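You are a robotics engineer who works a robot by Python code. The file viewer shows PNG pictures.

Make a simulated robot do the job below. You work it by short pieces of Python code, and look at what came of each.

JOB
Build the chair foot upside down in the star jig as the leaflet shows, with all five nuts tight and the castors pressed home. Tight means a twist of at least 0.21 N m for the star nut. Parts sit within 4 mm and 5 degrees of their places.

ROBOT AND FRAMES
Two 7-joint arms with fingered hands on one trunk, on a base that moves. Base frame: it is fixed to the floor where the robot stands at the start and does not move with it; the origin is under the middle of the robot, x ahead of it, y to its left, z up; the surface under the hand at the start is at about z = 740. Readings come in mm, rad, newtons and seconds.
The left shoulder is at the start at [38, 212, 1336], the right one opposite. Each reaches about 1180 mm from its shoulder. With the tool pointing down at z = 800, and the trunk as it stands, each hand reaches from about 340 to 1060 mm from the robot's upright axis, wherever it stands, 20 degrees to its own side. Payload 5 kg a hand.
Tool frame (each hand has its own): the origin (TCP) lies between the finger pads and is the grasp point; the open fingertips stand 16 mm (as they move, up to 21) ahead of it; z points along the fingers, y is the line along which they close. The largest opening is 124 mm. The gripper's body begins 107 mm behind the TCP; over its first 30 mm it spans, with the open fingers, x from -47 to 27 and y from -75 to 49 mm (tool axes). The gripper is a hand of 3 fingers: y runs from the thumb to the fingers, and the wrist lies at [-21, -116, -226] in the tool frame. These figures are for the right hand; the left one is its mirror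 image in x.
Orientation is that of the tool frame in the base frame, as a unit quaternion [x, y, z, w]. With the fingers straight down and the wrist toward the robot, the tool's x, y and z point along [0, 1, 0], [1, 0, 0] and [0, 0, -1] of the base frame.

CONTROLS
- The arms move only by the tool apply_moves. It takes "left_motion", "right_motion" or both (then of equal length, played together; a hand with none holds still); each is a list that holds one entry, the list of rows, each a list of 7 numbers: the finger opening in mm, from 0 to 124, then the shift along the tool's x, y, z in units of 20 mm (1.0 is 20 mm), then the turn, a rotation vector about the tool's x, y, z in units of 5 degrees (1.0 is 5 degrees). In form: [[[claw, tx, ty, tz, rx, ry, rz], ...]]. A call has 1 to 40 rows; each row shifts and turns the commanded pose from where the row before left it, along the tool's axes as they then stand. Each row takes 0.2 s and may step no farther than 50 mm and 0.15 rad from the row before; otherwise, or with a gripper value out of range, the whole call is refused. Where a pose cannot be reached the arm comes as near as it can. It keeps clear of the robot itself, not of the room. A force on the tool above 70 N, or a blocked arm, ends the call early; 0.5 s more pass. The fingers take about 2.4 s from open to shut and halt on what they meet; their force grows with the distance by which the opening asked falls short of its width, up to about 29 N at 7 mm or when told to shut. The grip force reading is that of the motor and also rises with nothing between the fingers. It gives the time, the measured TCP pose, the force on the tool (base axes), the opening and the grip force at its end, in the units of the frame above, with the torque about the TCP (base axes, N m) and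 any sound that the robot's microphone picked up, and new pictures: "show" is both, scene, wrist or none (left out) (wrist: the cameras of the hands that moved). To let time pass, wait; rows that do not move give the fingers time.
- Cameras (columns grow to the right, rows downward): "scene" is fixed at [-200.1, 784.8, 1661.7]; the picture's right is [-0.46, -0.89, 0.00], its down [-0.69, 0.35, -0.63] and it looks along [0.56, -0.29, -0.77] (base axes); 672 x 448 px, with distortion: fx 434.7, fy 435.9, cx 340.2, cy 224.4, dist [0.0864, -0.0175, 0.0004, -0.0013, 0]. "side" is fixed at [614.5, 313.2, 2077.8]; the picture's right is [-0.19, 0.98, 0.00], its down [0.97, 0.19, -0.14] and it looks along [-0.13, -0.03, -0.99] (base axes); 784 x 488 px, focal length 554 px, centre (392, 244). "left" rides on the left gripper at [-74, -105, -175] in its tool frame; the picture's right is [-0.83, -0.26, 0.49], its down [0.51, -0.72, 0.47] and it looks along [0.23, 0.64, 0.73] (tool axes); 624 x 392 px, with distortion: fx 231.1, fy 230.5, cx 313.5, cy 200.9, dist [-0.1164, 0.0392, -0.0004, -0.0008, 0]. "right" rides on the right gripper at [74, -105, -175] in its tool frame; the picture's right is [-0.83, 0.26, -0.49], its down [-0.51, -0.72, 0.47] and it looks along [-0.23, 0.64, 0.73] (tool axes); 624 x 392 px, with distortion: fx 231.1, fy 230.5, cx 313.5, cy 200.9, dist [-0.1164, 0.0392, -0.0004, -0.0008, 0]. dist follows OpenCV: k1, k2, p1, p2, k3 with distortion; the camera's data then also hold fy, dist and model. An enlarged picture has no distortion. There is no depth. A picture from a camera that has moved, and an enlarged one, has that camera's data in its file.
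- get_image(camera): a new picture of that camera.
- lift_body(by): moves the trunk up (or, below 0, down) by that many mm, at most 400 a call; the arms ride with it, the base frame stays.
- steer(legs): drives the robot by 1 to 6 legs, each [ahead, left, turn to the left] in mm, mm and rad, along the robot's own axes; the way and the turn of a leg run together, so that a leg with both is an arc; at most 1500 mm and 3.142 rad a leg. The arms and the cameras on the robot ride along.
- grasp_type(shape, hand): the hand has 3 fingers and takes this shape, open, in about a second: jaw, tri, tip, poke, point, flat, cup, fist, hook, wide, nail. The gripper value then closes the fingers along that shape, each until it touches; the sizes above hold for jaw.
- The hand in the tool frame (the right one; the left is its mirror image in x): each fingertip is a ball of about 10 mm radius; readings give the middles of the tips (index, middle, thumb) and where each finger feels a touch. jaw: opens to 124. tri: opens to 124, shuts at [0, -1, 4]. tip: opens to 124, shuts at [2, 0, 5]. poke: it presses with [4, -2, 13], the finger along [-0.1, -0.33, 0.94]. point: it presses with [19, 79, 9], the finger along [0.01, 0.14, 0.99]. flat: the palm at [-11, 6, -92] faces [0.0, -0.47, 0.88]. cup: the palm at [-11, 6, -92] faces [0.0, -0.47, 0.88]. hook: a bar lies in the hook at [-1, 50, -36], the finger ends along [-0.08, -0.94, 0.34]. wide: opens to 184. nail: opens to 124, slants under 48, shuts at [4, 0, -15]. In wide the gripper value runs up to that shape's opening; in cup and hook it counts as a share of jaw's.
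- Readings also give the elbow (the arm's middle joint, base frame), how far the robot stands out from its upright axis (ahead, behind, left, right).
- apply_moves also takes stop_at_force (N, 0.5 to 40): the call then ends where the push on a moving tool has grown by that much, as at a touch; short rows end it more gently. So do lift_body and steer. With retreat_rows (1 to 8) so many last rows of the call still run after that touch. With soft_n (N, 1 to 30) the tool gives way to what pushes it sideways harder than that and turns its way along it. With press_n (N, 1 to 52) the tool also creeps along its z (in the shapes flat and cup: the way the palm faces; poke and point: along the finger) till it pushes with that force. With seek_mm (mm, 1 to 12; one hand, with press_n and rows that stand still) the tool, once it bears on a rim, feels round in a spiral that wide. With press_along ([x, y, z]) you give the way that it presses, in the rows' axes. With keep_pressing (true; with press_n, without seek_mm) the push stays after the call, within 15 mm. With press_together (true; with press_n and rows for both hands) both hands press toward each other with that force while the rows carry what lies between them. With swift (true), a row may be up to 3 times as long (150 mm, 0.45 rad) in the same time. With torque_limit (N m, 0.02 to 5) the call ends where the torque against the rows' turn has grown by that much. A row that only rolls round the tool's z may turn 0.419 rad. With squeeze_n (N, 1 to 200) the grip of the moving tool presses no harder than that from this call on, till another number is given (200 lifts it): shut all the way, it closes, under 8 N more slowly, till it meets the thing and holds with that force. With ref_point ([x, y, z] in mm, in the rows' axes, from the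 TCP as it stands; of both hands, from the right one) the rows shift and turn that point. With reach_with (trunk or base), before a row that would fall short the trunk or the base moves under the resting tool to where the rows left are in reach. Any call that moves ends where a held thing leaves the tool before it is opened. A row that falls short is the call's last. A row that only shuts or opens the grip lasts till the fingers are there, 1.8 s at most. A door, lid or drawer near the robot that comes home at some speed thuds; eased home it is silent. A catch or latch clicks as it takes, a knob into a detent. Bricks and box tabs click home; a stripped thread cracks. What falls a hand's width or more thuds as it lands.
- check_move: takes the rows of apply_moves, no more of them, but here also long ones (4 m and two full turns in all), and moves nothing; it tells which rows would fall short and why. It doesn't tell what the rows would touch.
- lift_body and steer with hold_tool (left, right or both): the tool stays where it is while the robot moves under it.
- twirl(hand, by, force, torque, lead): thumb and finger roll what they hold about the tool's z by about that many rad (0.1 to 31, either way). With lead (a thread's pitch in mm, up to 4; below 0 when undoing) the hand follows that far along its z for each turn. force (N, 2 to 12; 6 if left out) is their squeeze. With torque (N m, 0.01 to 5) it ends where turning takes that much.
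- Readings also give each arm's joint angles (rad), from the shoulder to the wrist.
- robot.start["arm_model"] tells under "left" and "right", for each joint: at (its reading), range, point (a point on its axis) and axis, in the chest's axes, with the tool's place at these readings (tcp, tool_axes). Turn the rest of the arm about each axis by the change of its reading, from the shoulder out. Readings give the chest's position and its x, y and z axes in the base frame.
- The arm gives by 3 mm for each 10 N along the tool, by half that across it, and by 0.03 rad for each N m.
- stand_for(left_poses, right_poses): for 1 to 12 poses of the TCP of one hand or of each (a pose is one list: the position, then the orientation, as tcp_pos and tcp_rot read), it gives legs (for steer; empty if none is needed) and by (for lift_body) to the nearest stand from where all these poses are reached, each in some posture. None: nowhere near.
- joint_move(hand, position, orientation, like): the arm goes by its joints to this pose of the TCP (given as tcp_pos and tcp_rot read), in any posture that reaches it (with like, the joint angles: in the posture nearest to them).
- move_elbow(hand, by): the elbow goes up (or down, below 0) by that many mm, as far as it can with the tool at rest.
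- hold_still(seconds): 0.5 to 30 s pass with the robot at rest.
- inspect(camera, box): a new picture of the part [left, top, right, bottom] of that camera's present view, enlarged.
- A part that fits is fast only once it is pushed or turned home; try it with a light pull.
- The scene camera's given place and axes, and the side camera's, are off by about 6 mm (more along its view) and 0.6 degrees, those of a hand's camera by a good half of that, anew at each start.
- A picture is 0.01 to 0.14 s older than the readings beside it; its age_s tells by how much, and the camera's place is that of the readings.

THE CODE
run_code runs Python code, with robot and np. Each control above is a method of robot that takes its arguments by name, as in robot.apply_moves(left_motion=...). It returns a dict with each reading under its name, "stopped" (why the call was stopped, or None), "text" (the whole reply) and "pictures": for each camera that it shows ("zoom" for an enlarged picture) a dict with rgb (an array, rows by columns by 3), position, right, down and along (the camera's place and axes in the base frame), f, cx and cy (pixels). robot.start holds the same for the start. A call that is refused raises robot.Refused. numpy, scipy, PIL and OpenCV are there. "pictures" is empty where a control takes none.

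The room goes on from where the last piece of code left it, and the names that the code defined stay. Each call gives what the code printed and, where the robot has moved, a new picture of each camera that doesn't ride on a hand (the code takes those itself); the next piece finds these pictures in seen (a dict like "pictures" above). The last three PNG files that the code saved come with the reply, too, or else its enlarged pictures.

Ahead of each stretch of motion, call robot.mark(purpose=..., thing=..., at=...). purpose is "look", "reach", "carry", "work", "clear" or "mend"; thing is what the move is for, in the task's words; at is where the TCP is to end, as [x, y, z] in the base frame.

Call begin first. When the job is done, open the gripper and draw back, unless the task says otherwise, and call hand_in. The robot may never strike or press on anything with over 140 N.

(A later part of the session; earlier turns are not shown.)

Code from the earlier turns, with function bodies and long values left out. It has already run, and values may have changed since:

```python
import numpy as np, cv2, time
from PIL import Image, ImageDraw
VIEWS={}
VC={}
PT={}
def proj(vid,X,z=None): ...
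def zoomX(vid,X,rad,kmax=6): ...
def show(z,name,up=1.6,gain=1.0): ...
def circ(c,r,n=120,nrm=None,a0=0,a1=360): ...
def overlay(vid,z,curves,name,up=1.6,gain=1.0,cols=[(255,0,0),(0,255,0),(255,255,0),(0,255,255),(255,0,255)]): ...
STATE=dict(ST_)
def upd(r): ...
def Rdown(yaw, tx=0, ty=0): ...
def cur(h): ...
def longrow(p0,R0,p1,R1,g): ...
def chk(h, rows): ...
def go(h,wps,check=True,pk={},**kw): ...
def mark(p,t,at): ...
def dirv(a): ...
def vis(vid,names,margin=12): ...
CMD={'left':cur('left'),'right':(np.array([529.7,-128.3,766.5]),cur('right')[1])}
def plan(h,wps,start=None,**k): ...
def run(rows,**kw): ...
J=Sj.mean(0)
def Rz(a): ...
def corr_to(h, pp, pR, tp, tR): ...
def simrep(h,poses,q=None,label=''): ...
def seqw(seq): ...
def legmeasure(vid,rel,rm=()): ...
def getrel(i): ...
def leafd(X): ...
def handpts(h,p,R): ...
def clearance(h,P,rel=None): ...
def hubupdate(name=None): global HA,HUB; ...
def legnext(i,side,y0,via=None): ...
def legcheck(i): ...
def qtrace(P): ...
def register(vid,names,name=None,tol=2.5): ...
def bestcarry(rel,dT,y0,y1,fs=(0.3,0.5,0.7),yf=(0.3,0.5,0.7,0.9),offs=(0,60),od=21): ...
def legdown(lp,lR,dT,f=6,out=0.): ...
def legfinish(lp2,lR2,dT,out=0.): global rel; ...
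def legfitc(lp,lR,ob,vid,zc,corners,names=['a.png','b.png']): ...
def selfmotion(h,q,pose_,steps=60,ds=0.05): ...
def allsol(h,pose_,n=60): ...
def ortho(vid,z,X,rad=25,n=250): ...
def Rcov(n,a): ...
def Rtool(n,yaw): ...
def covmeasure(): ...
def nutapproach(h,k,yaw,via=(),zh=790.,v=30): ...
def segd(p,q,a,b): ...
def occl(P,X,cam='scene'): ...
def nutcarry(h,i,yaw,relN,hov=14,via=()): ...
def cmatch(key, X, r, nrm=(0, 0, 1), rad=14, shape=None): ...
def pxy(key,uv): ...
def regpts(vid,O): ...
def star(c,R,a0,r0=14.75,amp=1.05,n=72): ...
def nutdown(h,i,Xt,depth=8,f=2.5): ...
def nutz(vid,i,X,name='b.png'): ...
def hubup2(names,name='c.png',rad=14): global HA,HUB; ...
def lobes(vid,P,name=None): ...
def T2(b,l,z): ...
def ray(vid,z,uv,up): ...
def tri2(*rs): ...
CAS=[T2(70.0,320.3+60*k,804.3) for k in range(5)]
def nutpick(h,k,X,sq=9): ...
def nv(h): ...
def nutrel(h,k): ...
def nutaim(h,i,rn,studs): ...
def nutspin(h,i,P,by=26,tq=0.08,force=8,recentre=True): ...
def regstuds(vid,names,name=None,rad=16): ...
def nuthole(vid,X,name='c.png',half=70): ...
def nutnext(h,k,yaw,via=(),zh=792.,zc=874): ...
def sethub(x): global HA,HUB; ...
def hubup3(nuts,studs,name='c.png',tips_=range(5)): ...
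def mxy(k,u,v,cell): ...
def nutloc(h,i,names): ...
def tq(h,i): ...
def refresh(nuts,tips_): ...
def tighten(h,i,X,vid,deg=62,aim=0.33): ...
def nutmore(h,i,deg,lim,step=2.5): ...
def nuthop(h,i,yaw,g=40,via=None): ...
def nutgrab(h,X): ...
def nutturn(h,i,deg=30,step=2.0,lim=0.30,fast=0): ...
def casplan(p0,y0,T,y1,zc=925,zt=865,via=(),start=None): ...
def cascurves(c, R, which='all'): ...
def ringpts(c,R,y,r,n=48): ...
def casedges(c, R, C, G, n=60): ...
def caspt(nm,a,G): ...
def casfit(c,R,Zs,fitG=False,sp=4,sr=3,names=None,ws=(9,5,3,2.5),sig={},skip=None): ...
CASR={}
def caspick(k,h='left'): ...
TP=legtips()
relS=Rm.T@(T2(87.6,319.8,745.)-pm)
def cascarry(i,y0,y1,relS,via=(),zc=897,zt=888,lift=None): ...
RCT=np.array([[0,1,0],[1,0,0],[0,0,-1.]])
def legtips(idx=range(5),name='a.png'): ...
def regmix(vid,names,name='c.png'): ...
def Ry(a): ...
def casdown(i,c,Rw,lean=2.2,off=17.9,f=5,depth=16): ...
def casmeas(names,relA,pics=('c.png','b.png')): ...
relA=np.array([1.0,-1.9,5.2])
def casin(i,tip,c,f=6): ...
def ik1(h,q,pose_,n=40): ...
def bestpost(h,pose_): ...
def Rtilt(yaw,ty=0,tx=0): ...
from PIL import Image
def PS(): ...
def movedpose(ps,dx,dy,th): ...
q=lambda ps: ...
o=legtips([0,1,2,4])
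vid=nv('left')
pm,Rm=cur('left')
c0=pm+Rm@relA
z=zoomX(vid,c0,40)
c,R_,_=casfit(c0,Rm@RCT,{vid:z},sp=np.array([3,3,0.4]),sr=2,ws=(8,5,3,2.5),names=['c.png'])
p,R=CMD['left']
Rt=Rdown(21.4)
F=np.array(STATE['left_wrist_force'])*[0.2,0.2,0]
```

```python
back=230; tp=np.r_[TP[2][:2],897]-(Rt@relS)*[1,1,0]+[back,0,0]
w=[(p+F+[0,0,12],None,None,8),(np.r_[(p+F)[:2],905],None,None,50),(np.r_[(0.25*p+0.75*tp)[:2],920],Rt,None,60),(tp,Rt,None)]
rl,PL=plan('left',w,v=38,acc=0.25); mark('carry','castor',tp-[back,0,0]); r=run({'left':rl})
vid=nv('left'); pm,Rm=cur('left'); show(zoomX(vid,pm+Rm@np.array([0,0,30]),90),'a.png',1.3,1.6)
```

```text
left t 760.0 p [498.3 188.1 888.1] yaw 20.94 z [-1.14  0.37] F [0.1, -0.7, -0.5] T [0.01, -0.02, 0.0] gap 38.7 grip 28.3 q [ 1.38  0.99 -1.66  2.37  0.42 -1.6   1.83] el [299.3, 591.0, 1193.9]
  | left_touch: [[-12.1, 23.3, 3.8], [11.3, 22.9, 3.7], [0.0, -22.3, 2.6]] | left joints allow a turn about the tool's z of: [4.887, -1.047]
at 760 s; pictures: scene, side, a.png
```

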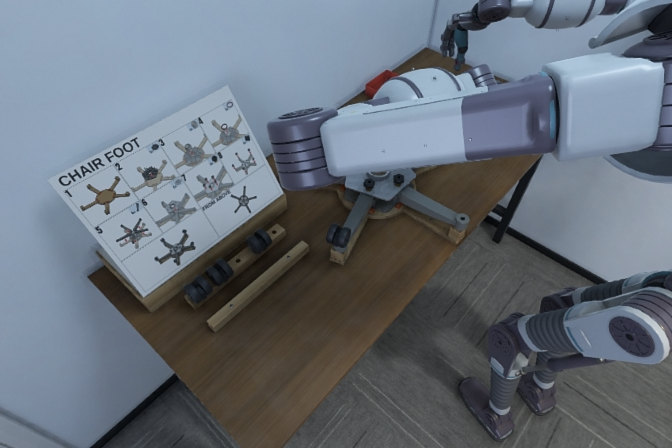

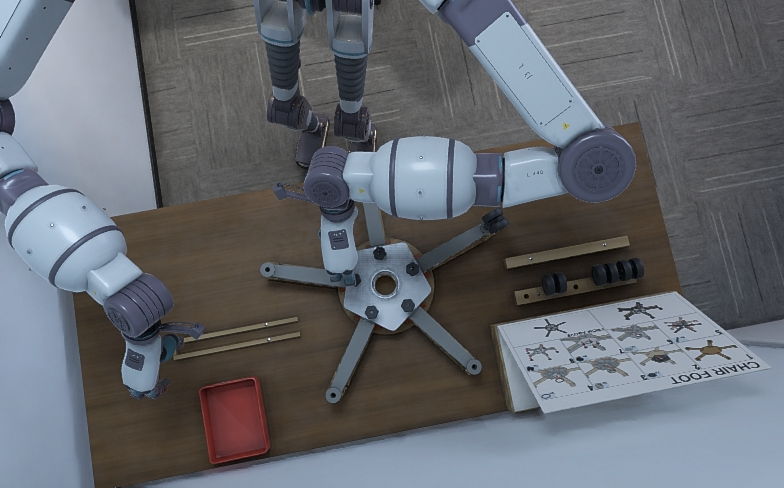

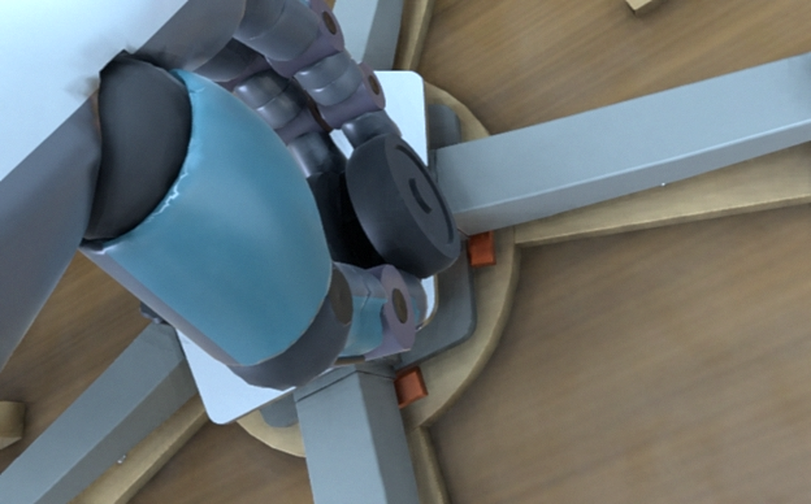

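```python
pm0,Rm0=cur('left'); pr0,Rr0=cur('right'); mark('carry','castor',pm0-[230,0,0])
r=upd(robot.steer(legs=[[-230,0,0]],stop_at_force=10)); print(r['text'][:1500])
for h in('left','right'): CMD[h]=cur(h)
vid=nv('left'); pm,Rm=cur('left'); show(zoomX(vid,pm+Rm@np.array([0,0,30]),120),'a.png',1.3,1.6)
print(pm-pm0,cur('right')[0]-pr0, vis(vid,list(PT)))
```

```text
t: 764.9
left_tcp_pos: [275.8, 186.9, 887.9]
left_tcp_rot: [0.567, 0.824, -0.003, -0.01]
left_wrist_force: [-0.7, -0.3, -1.4]
left_torque: [-0.01, -0.02, -0.02]
left_finger_gap: 38.7
left_grip_force: 28.0
left_shape: tri
left_fingertips: [[-12.7, 28.5, 5.4], [11.9, 30.2, 5.0], [-0.2, -29.7, 3.4]]
left_touch: [[-11.7, 22.9, 4.3], [12.7, 21.9, 3.9], [-0.3, -23.3, 1.5]]
left_joint angles: [1.377, 0.988, -1.662, 2.37, 0.421, -1.6, 1.831]
left_elbow: [74.3, 591.6, 1195.4]
right_tcp_pos: [563.6, -115.2, 905.8]
right_tcp_rot: [0.796, 0.605, 0.001, 0.002]
right_wrist_force: [0.0, -0.6, 0.1]
right_torque: [-0.01, -0.02, 0.0]
right_finger_gap: 58.7
right_grip_force: 0.0
right_shape: tri
right_fingertips: [[11.7, 39.7, 3.7], [-12.1, 38.7, 4.7], [-1.4, -40.4, 2.9]]
right_joint angles: [1.408, 0.625, -1.384, 1.674, 0.569, -1.37, 1.374]
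right_elbow: [188.2, -463.9, 1162.9]
trunk travel left (down, up): [-519.0, 45.0]
robot x, y, heading: [-221.6, -0.5, 0.001]
stands out: [865.0, 260.0, 670.0, 549.0]
chest position: [-201.5, 2.0, 1340.3]
chest axes: [[0.9594, 0.0, -0.2821], [0.0, 1.0, 0.0], [0.2821, 0.0, 0.9594]]
[-222.5   -1.2   -0.2] [-222.2   -0.8    0.5] {'k1': array([192.06, 233.43]), 'l2': array([154.64, 327.09]), 'l3': array([138.2 , 336.35]), 'l4': array([122.44, 345.32]), 'n2': array([447.18, 147.63]), 'n3': array([361.25,  73.72]), 'n4': array([360.67,  53.49]), 'n5': array([268.21, 111.63]), 'r1': array([419.26,  71.33]), 'r2': array([409.78,  65.55]), 's0': array([336.91, 230.11]), 's1': array([246.95, 221.94]), 's2': array([259.52, 148.55]), 's3': array([328.15,  98.53]), 's4': array([395.17, 125.24]), 't0': array([189.29, 222.98]), 't1': array([173.81, 234.58]), 't2': array([159.46, 245.37]), 't3': array([146.09, 255.46]), 't4': array([133.52, 264.88]), 'k2': array([150.72, 263.35]), 'l0': array([191.24, 306.66]), 'l1': array([172.23, 317.28]), 'u0': array([554.5 ,  15.56]), 'u4': array([511.27,  61.33]), 'u3': array([578.01,  80.85]), 'v0': array([300.36, 113.5 ]), 'v1': array([321.77, 124.8 ]), 'v2': array([298.62, 160.81]), 'v3': array([265.44, 165.09]), 'v4': array([269.58, 136.4 ]), 'T0': array([323.69,  56.14]), 'w0': array([296.81, 108.79]), 'T1': array([435.42,  75.06]), 'w1': array([318.19, 119.62]), 'T2': array([337.86, 262.25]), 'w2': array([294.31, 156.22]), 'T3': array([199.09, 237.56]), 'w3': array([260.92, 161.11]), 'T4': array([228.29, 130.85]), 'w4': array([265.59, 132.28]), 'Q0': array([201.36, 203.21])}
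at 765 s; pictures: scene, side, a.png
```

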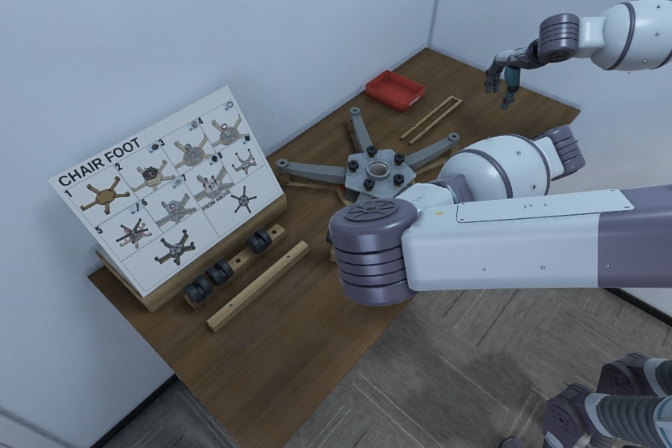

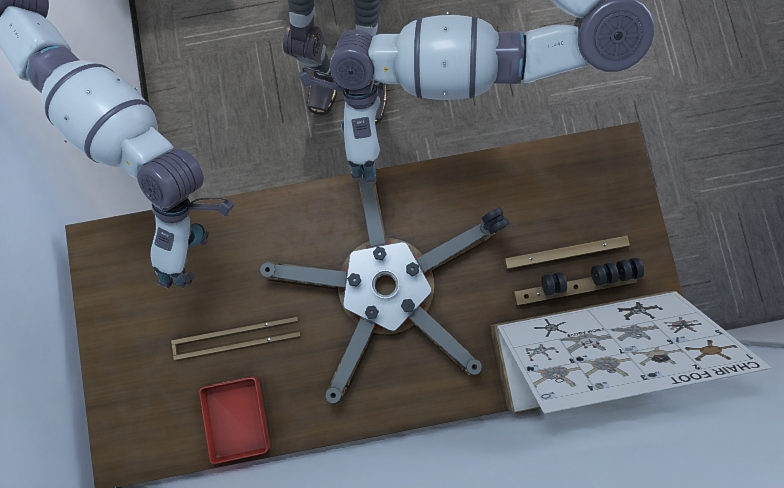

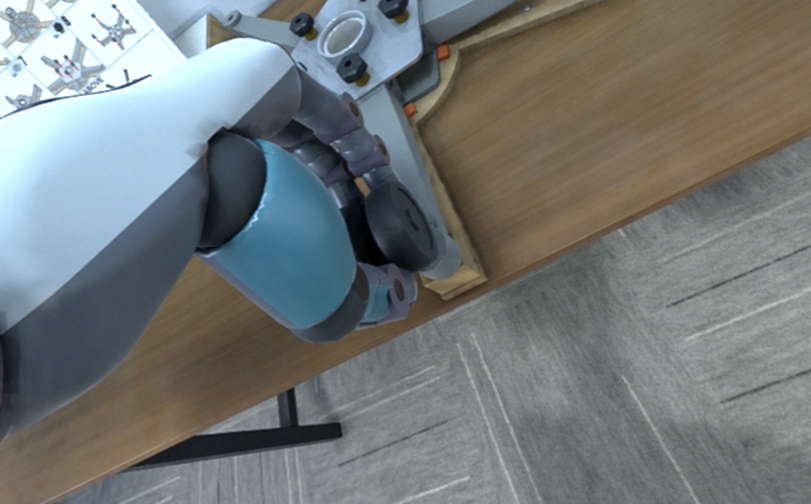

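```python
im=Image.fromarray(np.array(VIEWS[vid]['p']['rgb'],np.uint8)).resize((1248,784),Image.LANCZOS); im.save('a.png')
vid,c,R_=casmeas(['T0','T1','w0','w1','w2','s3','s4','n2','n3','n4','r1','r2','u3','u4'],np.array([0,-1.9,4.]))
```

```text
registered L171 8 [ 2.74  0.38  0.27  0.17  1.39 -0.31] res 5.9
edges 158 inl 152 c [274.25 186.93 884.39] tab [-283.68   -2.87  884.39] yaw 20.65 axle tilt -0.62 
in tool [ 0.54 -1.38  3.54]
at 765 s; pictures: a.png, b.png, c.png
```

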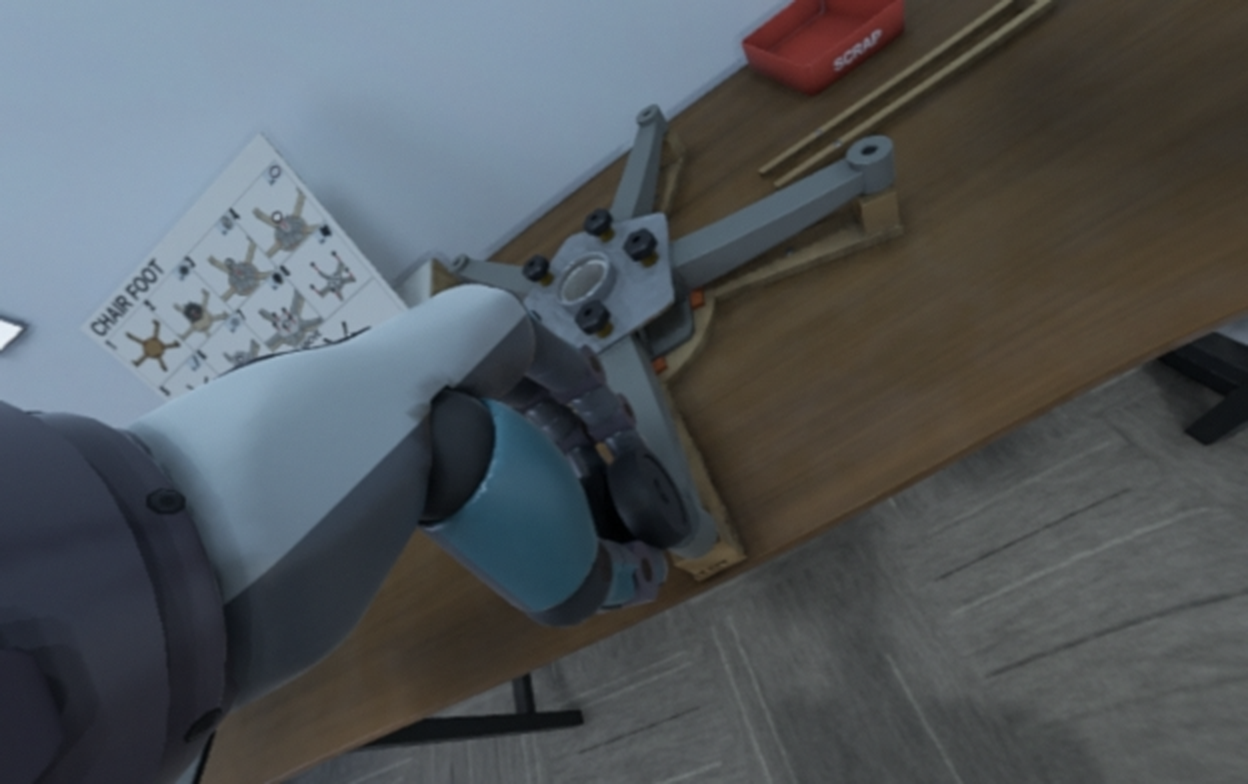

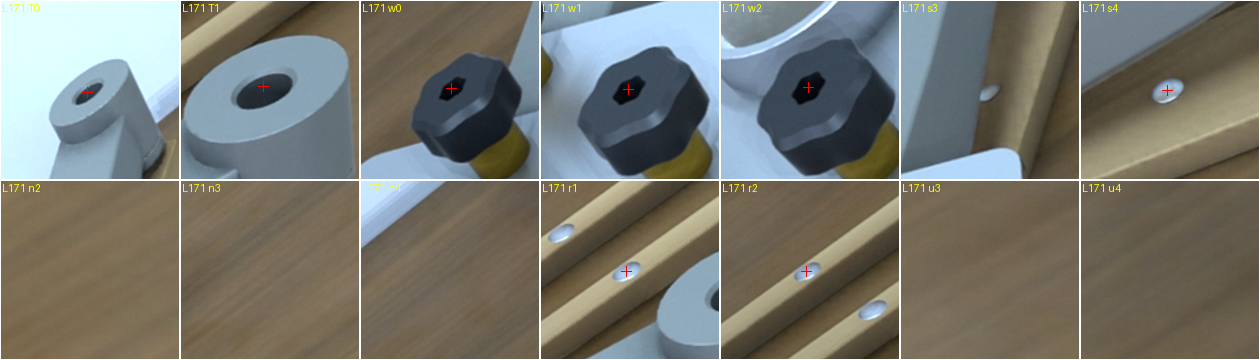

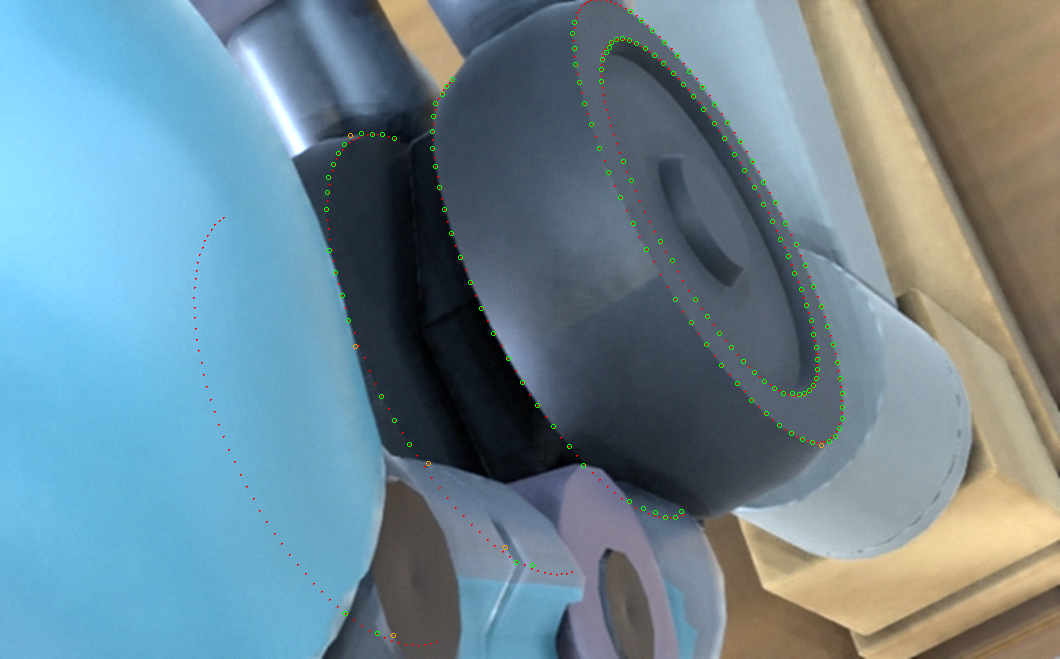

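```python
print({k:v.round(2) for k,v in list(VC.items())[-6:]})
z=zoomX(vid,TP[2]-[0,0,8],36); im=show(z,'a.png',1.7,2.0); d=ImageDraw.Draw(im)
def ring(X,r,n=120): return np.array([X+r*dirv(a) for a in np.linspace(0,360,n)])
for u,v in proj(vid,ring(TP[2],16.2),z)*1.7-0.5: d.ellipse([u-1,v-1,u+1,v+1],fill=(255,0,0))
sv=VC.pop(vid)
for u,v in proj(vid,ring(TP[2],16.2),z)*1.7-0.5: d.ellipse([u-1,v-1,u+1,v+1],fill=(0,255,0))
VC[vid]=sv; im.save('a.png')
```

```text
{'L162': array([ 0.5 , -0.9 ,  0.38,  0.18,  0.06,  1.59]), 'L163': array([ 1.08, -0.96,  0.55,  0.15,  0.41,  0.15]), 'L164': array([ 1.6 , -0.25,  0.72,  0.42, -0.29,  0.87]), 'L165': array([-0.07, -0.43, -0.73,  0.06, -0.05,  0.07]), 'L166': array([ 2.05,  0.3 ,  2.88,  0.68, -0.65, -0.04]), 'L171': array([ 2.74,  0.38,  0.27,  0.17,  1.39, -0.31])}
at 765 s; pictures: a.png
```

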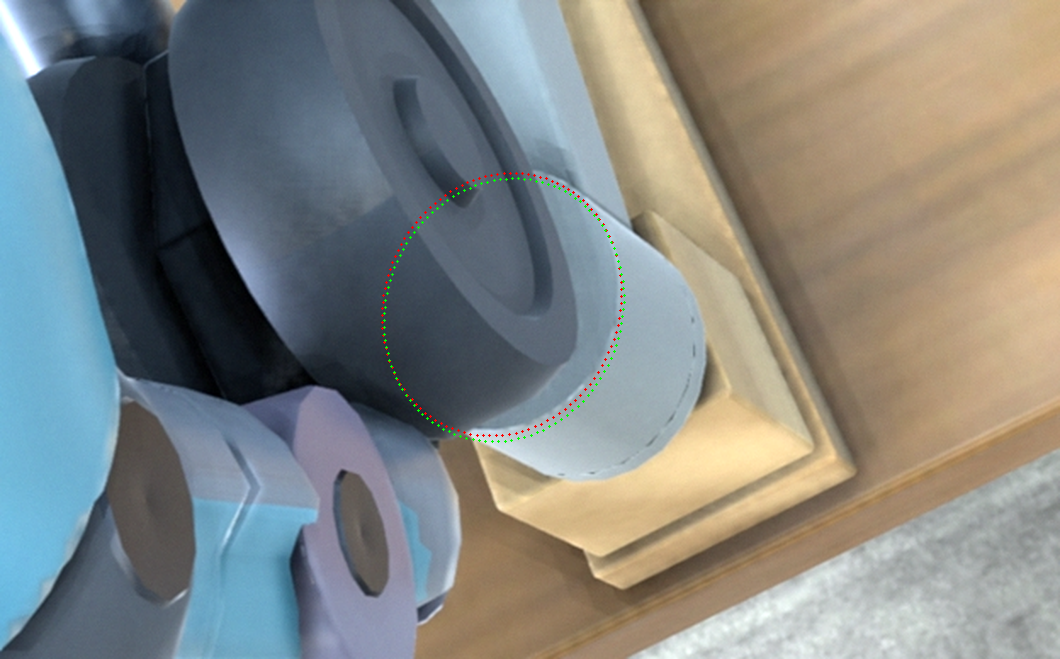

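```python
pm,Rm=cur('left'); relA2=Rm.T@(c-pm)
rt=casdown(2,c,R_)
vid,c,R_=casmeas(['T0','T1','w0','w1','w2','s4','r1','r2'],relA2)
pm,Rm=cur('left'); yaw=np.degrees(np.arctan2(R_[1,0],R_[0,0])); tip=c+16*dirv(yaw)-[0,0,57]; print('tip off hole',tip-TP[2], 'tool z',Rm[:,2])
z=zoomX(vid,TP[2]-[0,0,8],36); overlay(vid,z,[circ(TP[2],16.2)],'a.png',1.7,2.0)
```

```text
tip [289.87 193.61 827.4 ] off hole [ 3.34  1.65 10.2 ]
left t 765.8 p [274.8 187.8 881.1] yaw 20.78 z [-1.69 -0.64] F [-0.5, 0.1, -0.3] T [-0.01, -0.01, 0.02] gap 38.7 grip 28.2 q [ 1.36  0.99 -1.66  2.36  0.42 -1.57  1.83] el [73.6, 591.6, 1195.0]
  | left_touch: [[-11.4, 22.7, 4.1], [12.0, 23.0, 4.1], [0.3, -22.7, 2.0]] | left joints allow a turn about the tool's z of: [4.887, -1.047]
tip by reading [1.77 1.45 3.16]
registered L172 8 [ 1.38 -0.04 -1.23  0.12  0.87  0.47] res 5.3
edges 160 inl 153 c [272.86 186.71 877.94] tab [-285.05   -2.56  877.94] yaw 20.70 axle tilt -1.37 
in tool [-0.33 -2.1   3.23]
tip off hole [1.3  0.42 3.74] tool z [-0.03 -0.01 -1.  ]
at 766 s; pictures: scene, side, b.png, c.png, a.png
```

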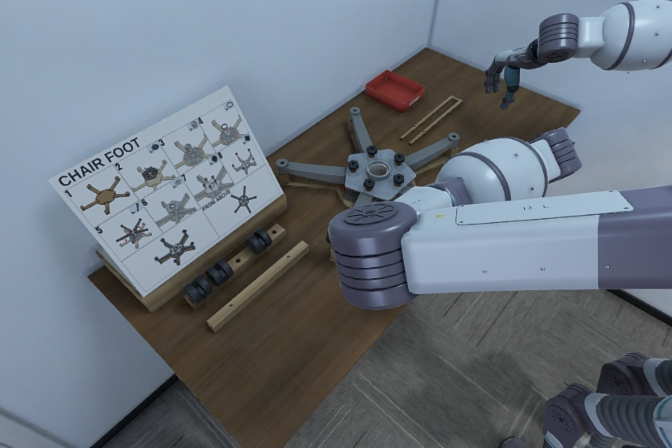

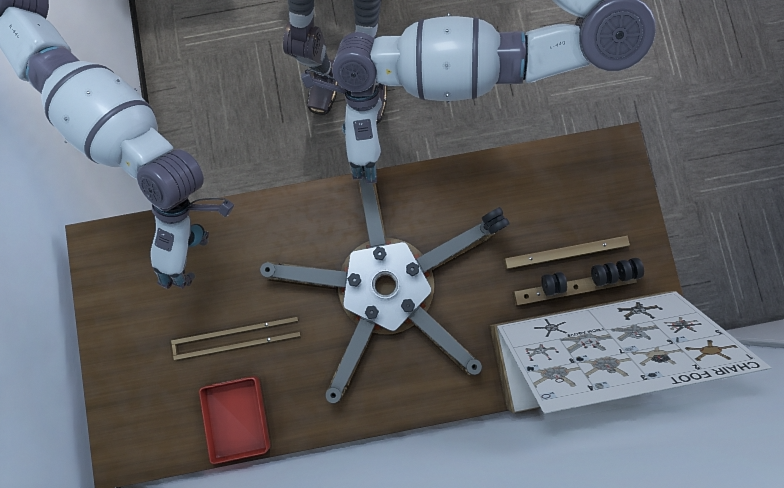

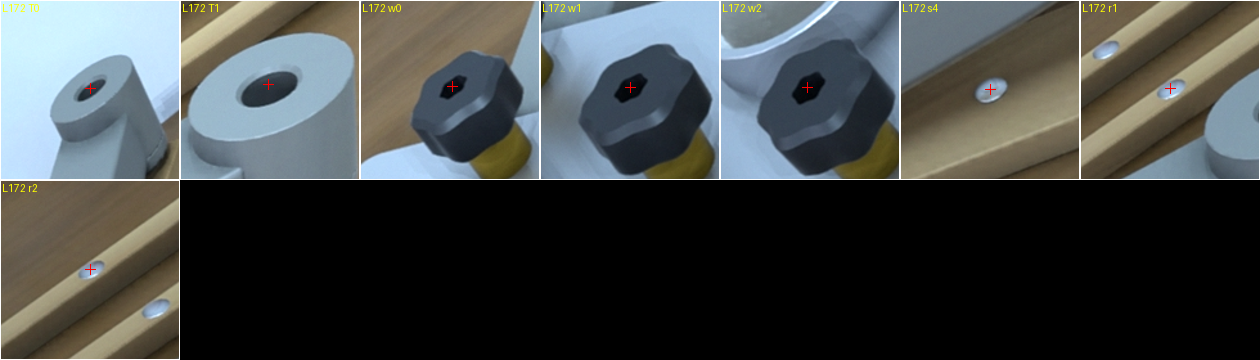

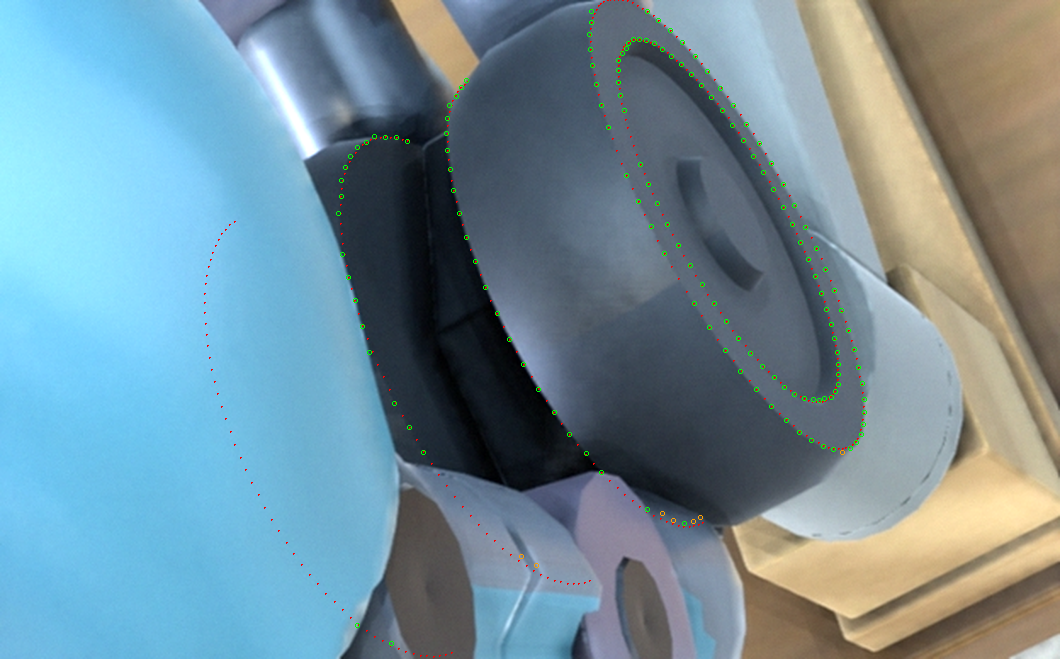

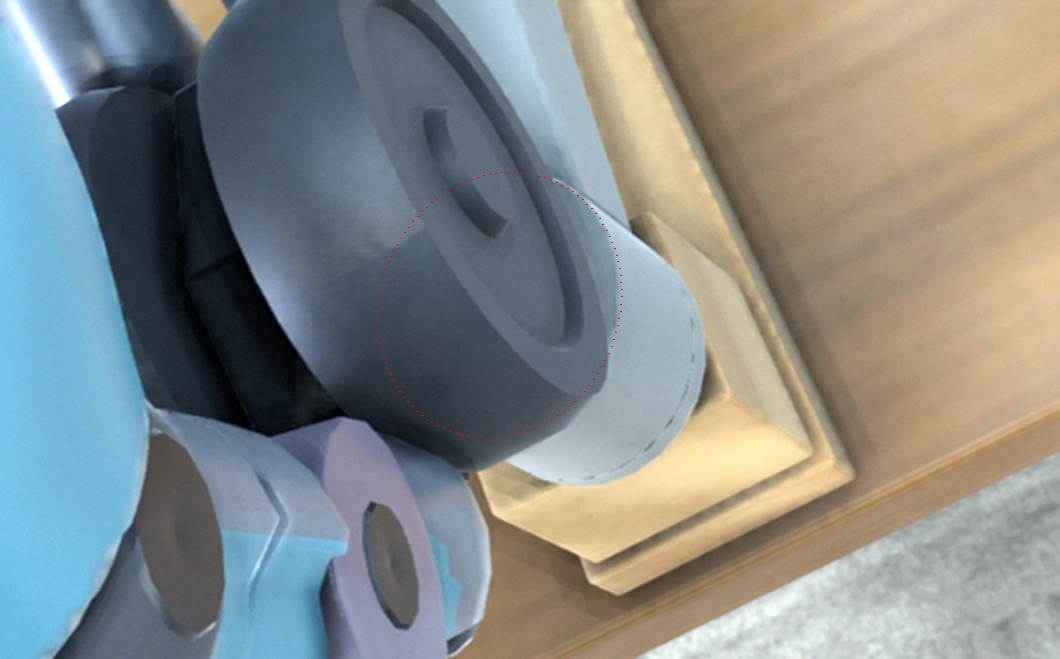

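```python
pm,Rm=cur('left'); xc=dirv(yaw); yc=dirv(yaw+90)
dn=np.array([0,0,-1.])+np.radians(0.9)*xc-np.radians(1.0)*yc; dn/=np.linalg.norm(dn)
zc_=-dn; xx=xc-(xc@zc_)*zc_; xx/=np.linalg.norm(xx); Rc=np.c_[xx,np.cross(zc_,xx),zc_]
tip=c+Rc@np.array([16,0,-57.]); print(tip-TP[2])
def casin2(i,tip,Rc,yawt,f=6,gain=0.85):
    pm,Rm=cur('left'); e=(TP[i]-tip)*[gain,gain,0]
    a,Ra=corr_to('left',tip,Rc,tip+e-[0,0,1.5],Rz(yawt)); dz=tip[2]-1.5-(817.2-23); mark('carry','castor',pm+e-[0,0,dz-4])
    r=go('left',[(a,Ra,None,1.0),(a-[0,0,dz],Ra,None)],pk=dict(v=3.0,acc=0.7),stop_at_force=f)
    p2,R2=cur('left'); print('tip by reading',p2+R2@Rm.T@(tip-pm)-TP[i]); return r
r=casin2(2,tip,Rc,yaw)
```

```text
[ 2.48 -0.19  4.01]
STOPPED: stopped in row 8 (left hand): the force on the tool changed by as much as was asked; the commanded pose now lies on the row's line, as far along as the tool got
left t 768.0 p [273.4 186.8 865.2] yaw 20.89 z [-3.15 -0.33] F [0.2, 1.6, -0.1] T [-0.03, 0.05, -0.02] gap 34.4 grip 28.4 q [ 1.34  0.98 -1.66  2.34  0.43 -1.56  1.82] el [72.0, 591.5, 1185.9]
  | left_touch: [[-13.3, 22.2, 3.7], [12.7, 22.0, 4.6], [-0.8, -23.6, 3.0]] | left joints allow a turn about the tool's z of: [4.712, -1.222] | stopped in row 8 (left hand): the force on the tool changed by as much as was asked; the commanded pose now lies on the row's line, as far along as the tool got
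tip by reading [ -0.45  -0.85 -12.21]
at 768 s; pictures: scene, side
```

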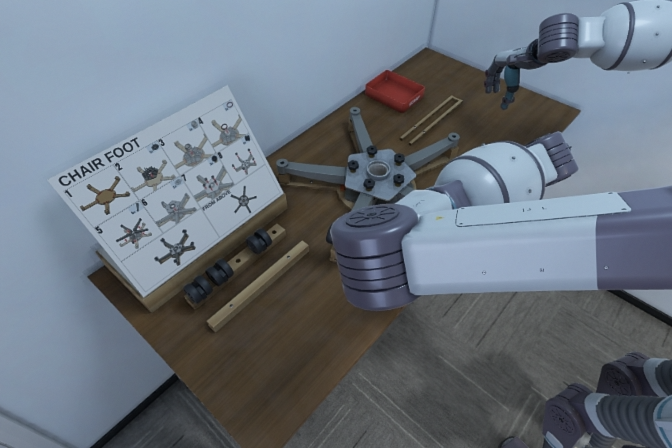

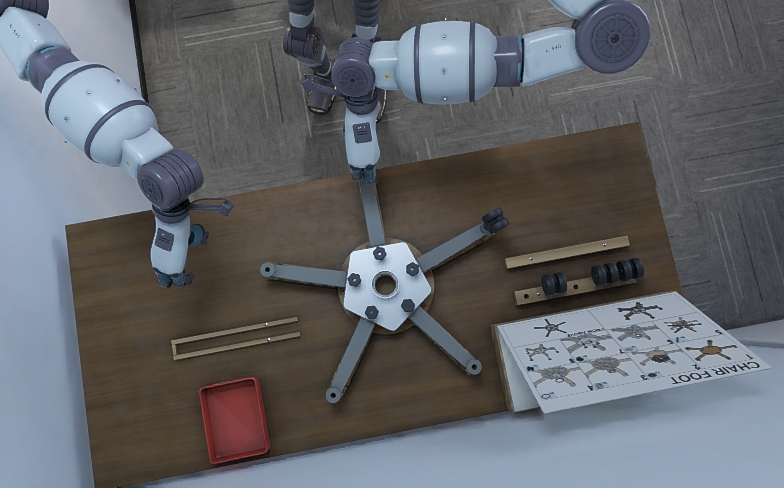

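```python
vid,c,R_=casmeas(['T0','T1','w0','w1','w2','s4','r1','r2'],relA2)
yaw=np.degrees(np.arctan2(R_[1,0],R_[0,0])); print('axle - hole',c-TP[2],'stem foot off',c+16*dirv(yaw)-TP[2]); print(STATE['left_fingertips'])
```

```text
registered L173 8 [ 0.29  1.08 -2.47 -0.48  0.44 -0.01] res 6.8
edges 142 inl 122 c [271.04 187.18 861.72] tab [-286.58   -1.46  861.72] yaw 20.68 axle tilt 1.93 
in tool [ 1.15 -1.88  3.6 ]
axle - hole [-15.49  -4.77  44.52] stem foot off [-0.52  0.88 44.52]
[[-13.0, 27.1, 5.3], [13.1, 27.1, 5.2], [0.2, -28.9, 2.9]]
at 768 s; pictures: b.png, c.png
```

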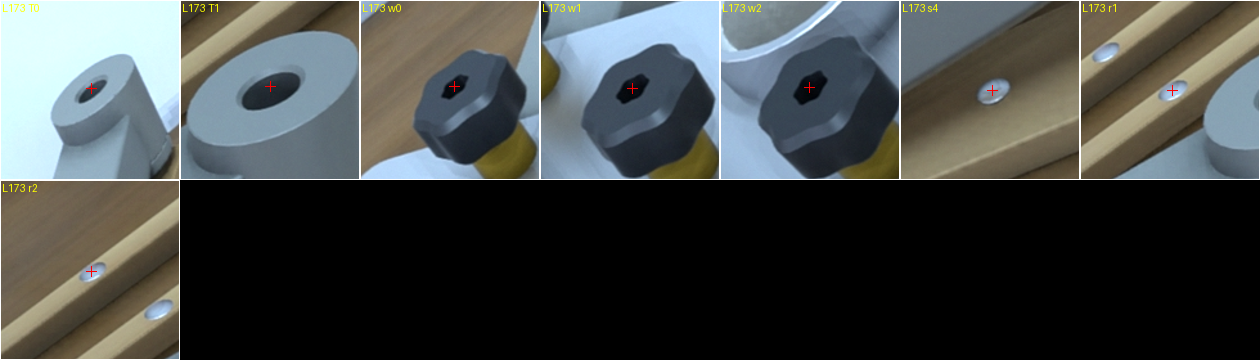

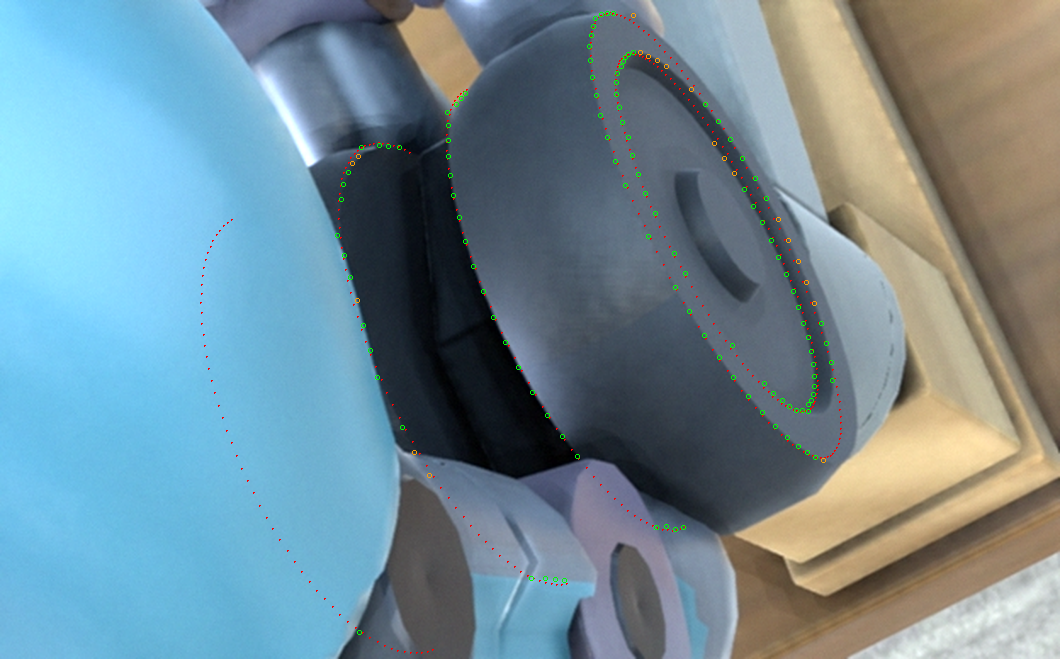

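```python
def caspress(depth,f=38):
    STATE.pop('heard',None); p,R=CMD['left']; pm,_=cur('left'); mark('work','castor',pm-[0,0,9])
    n=int(np.ceil(depth/2.5)); d=R.T@np.array([0,0,-depth/n])/20
    r=run({'left':[[0,*map(float,d),0,0,0]]*n},stop_at_force=f)
    print('heard',r.get('heard'),'went',cur('left')[0]-pm, STATE['left_fingertips']); return r
r=caspress(18)
vid,c,R_=casmeas(['T0','T1','w0','w1','w2','s4','r1','r2'],cur('left')[1].T@(np.r_[c[:2],853.5]-cur('left')[0]))
print('axle - hole',c-TP[2])
```

```text
left t 770.1 p [271.8 186.2 853.9] yaw 20.80 z [-3.37 -0.45] F [-5.0, 0.9, 15.5] T [-0.1, 0.35, 0.01] gap 34.9 grip 28.0 q [ 1.32  0.97 -1.66  2.32  0.41 -1.55  1.82] el [71.7, 584.5, 1180.8]
  | left_touch: [[-12.7, 20.1, 3.1], [13.6, 20.6, 2.5], [1.1, -23.4, 1.9]] | left joints allow a turn about the tool's z of: [1.396, -1.222]
heard None went [ -1.6  -0.6 -11.3] [[-12.9, 26.3, 5.2], [12.5, 26.0, 4.0], [1.1, -28.7, 2.6]]
registered L174 8 [ 0.22  2.44 -1.   -0.08  0.16  0.28] res 6.3
edges 99 inl 68 c [272.67 189.71 849.98] tab [-284.14    0.29  849.98] yaw 19.70 axle tilt 1.29 
in tool [2.92 2.28 3.83]
axle - hole [-13.86  -2.25  32.78]
at 770 s; pictures: scene, side, b.png, c.png
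```

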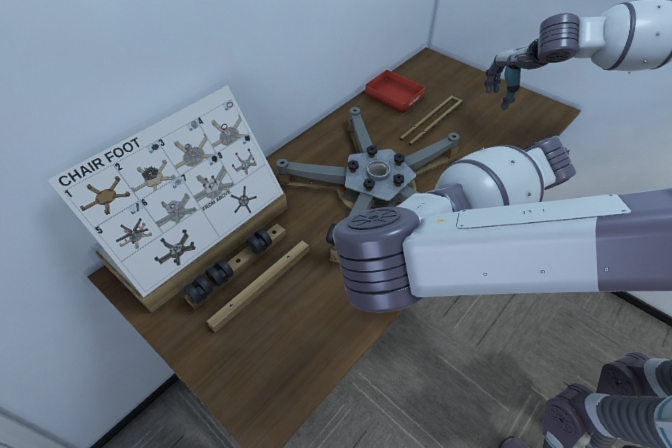

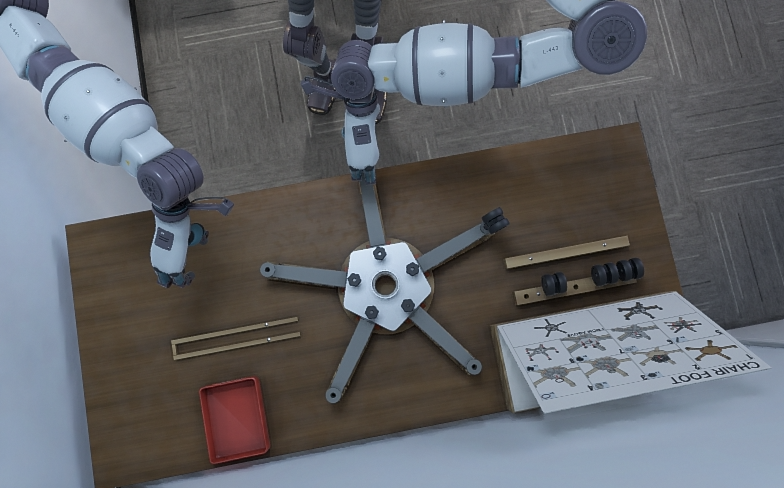

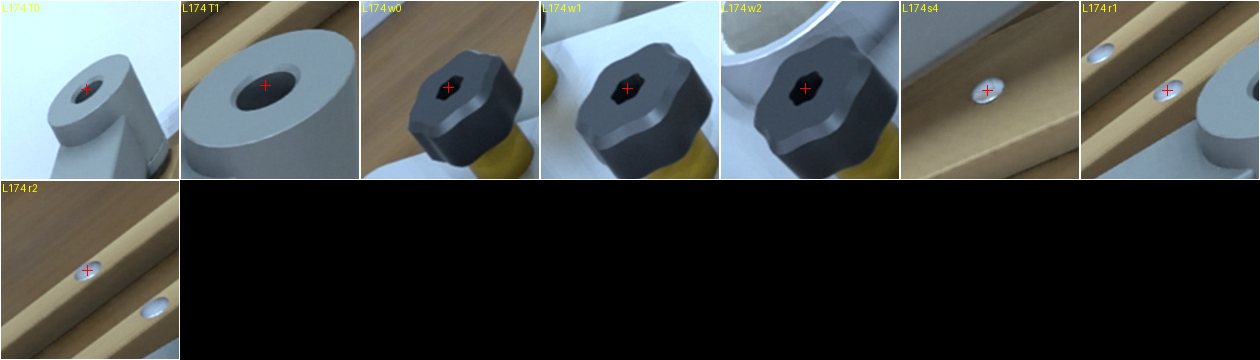

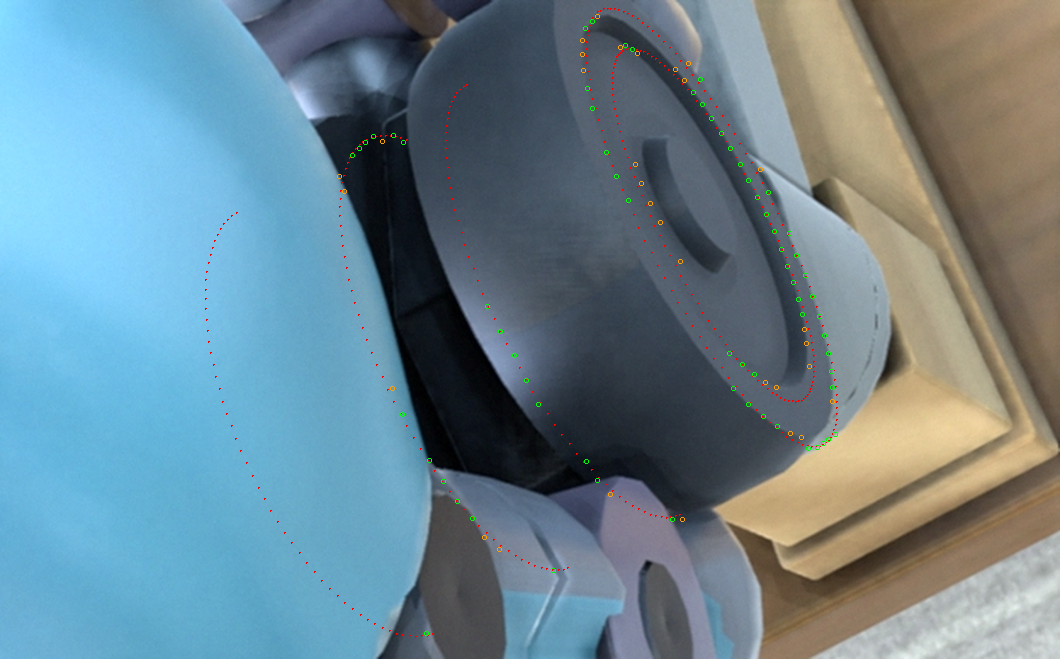

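```python
z=zoomX(vid,np.r_[TP[2][:2]-16*dirv(21)[:2],857],38)
for zz in (853,856,858.5,861):
    c0=np.r_[TP[2][:2]-16*dirv(21)[:2],zz]; c,R_,_=casfit(c0,Rz(21),{vid:z},sp=np.array([1,1,3]),sr=1.5,ws=(8,5,3,2.5),names=['c%d.png'%int(zz)] if zz==858.5 else None); print('   ',c-TP[2],cur('left')[1].T@(c-cur('left')[0]))
```

```text
edges 99 inl 65 c [271.78 187.06 852.56] tab [-285.93   -1.85  852.56] yaw 21.53 axle tilt 1.38 
    [-14.74  -4.9   35.36] [0.79 0.37 1.33]
edges 146 inl 135 c [270.07 184.81 862.98] tab [-288.35   -3.32  862.98] yaw 20.37 axle tilt 0.23 
    [-16.46  -7.14  45.78] [-0.56 -2.64 -8.95]
edges 145 inl 134 c [269.96 184.68 863.24] tab [-288.49   -3.4   863.24] yaw 20.39 axle tilt 0.27 
    [-16.57  -7.28  46.04] [-0.64 -2.8  -9.2 ]
edges 144 inl 135 c [270.01 184.73 863.14] tab [-288.42   -3.37  863.14] yaw 20.37 axle tilt 0.26 
    [-16.52  -7.22  45.94] [-0.61 -2.72 -9.11]
at 770 s; pictures: c858.png
```

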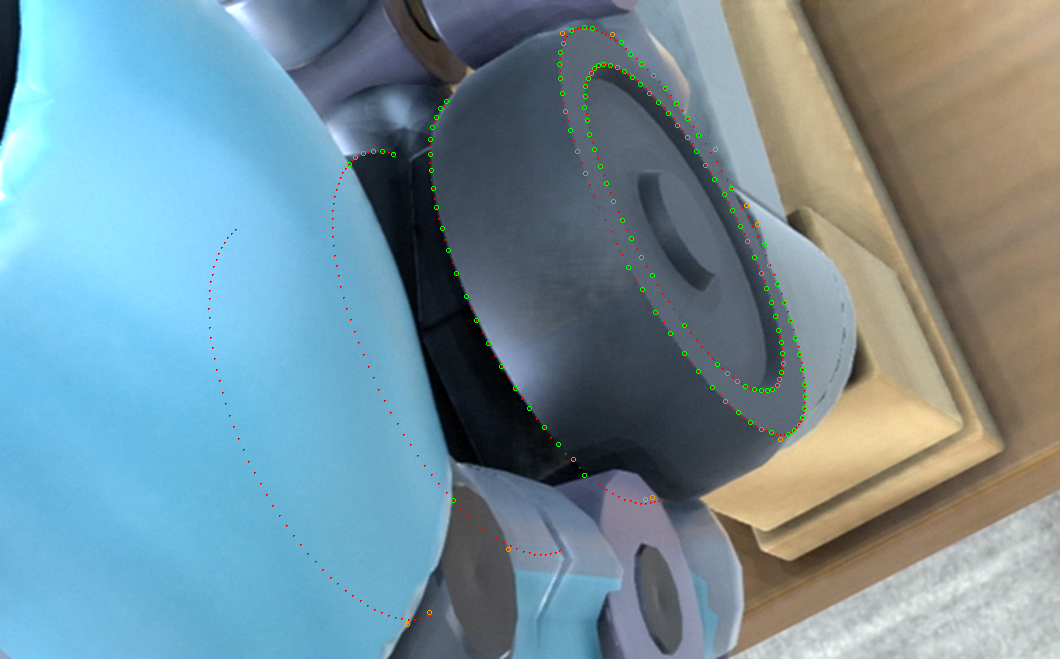

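```python
mark('reach','castor',[275,187.5,901])
p,R=CMD['left']; up=R.T@np.array([0,0,4.5])/20
r=run({'left':[[0,*map(float,up),0,0,0],[62,0,0,0,0,0,0]]})
pm,Rm=cur('left'); ax=np.r_[TP[2][:2]-16*dirv(21)[:2],861.]; Rt=Rdown(21)
def tgt(h,y): return corr_to('left',pm,Rm,ax+Rt@np.array([0,y,0])+[0,0,h+4.5],Rt)
seq=[(-4,0,62),(6,0,62),(17,0,60),(27,1,50),(34,2,40),(38,3,29),(39,3.5,18),(39,3.5,7),(38,3.5,0)]
P=[CMD['left']]+[tgt(h,y) for h,y,g in seq]; rows=[[float(x) for x in longrow(*P[i],*P[i+1],seq[i][2])] for i in range(len(seq))]
print(np.array(rows).round(2)); t=chk('left',rows); print(t)
if STATE['left_finger_gap']>55 and 'every' in t:
    r=run({'left':rows})
    vid=nv('left'); regmix(vid,['T0','T1','w0','w1','w2','s4','r1','r2'],'b.png'); z=zoomX(vid,ax,40)
    c,R_,_=casfit(ax,Rz(21),{vid:z},sp=np.array([1,1,3]),sr=2.5,ws=(8,5,3,2.5),names=['c.png']); print(c-TP[2],cur('left')[1].T@(c-cur('left')[0]),STATE['left_fingertips'])
```

```text
left t 771.8 p [272.1 187.  850.9] yaw 20.74 z [-3.28 -0.1 ] F [-0.8, -0.1, 0.0] T [0.0, 0.01, -0.03] gap 61.6 grip 0.0 q [ 1.32  0.97 -1.66  2.32  0.4  -1.55  1.82] el [72.8, 586.8, 1179.7]
  | left joints allow a turn about the tool's z of: [4.712, -1.222]
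[[62.   -0.02 -0.07 -0.53 -0.62 -0.22 -0.06]
 [62.   -0.    0.   -0.5   0.    0.    0.  ]
 [60.   -0.    0.   -0.55  0.    0.    0.  ]
 [50.   -0.    0.05 -0.5   0.    0.    0.  ]
 [40.   -0.    0.05 -0.35  0.    0.    0.  ]
 [29.   -0.    0.05 -0.2   0.    0.    0.  ]
 [18.   -0.    0.03 -0.05  0.    0.    0.  ]
 [ 7.    0.    0.    0.    0.    0.    0.  ]
 [ 0.    0.   -0.    0.05  0.    0.    0.  ]]
every row is in reach
left t 775.0 p [276.4 187.1 904.2] yaw 21.28 z [-0.03  0.16] F [0.2, 1.3, 0.2] T [0.0, 0.01, 0.0] gap 0.0 grip 27.7 q [ 1.36  0.99 -1.62  2.4   0.42 -1.63  1.83] el [72.8, 595.5, 1196.3]
  | left joints allow a turn about the tool's z of: [4.887, -1.047]
registered L175 8 [ 1.69  0.48 -2.2  -0.09  1.27  0.14] res 4.4
edges 128 inl 86 c [272.62 187.87 855.96] tab [-284.85   -1.4   855.96] yaw 20.66 axle tilt 0.93 
[-13.91  -4.09  38.76] [ 1.95 -3.27 48.24] [[-12.1, 6.2, 3.7], [12.6, 4.4, 3.2], [0.0, -5.2, 2.3]]
at 775 s; pictures: scene, side, b.png, c.png
```

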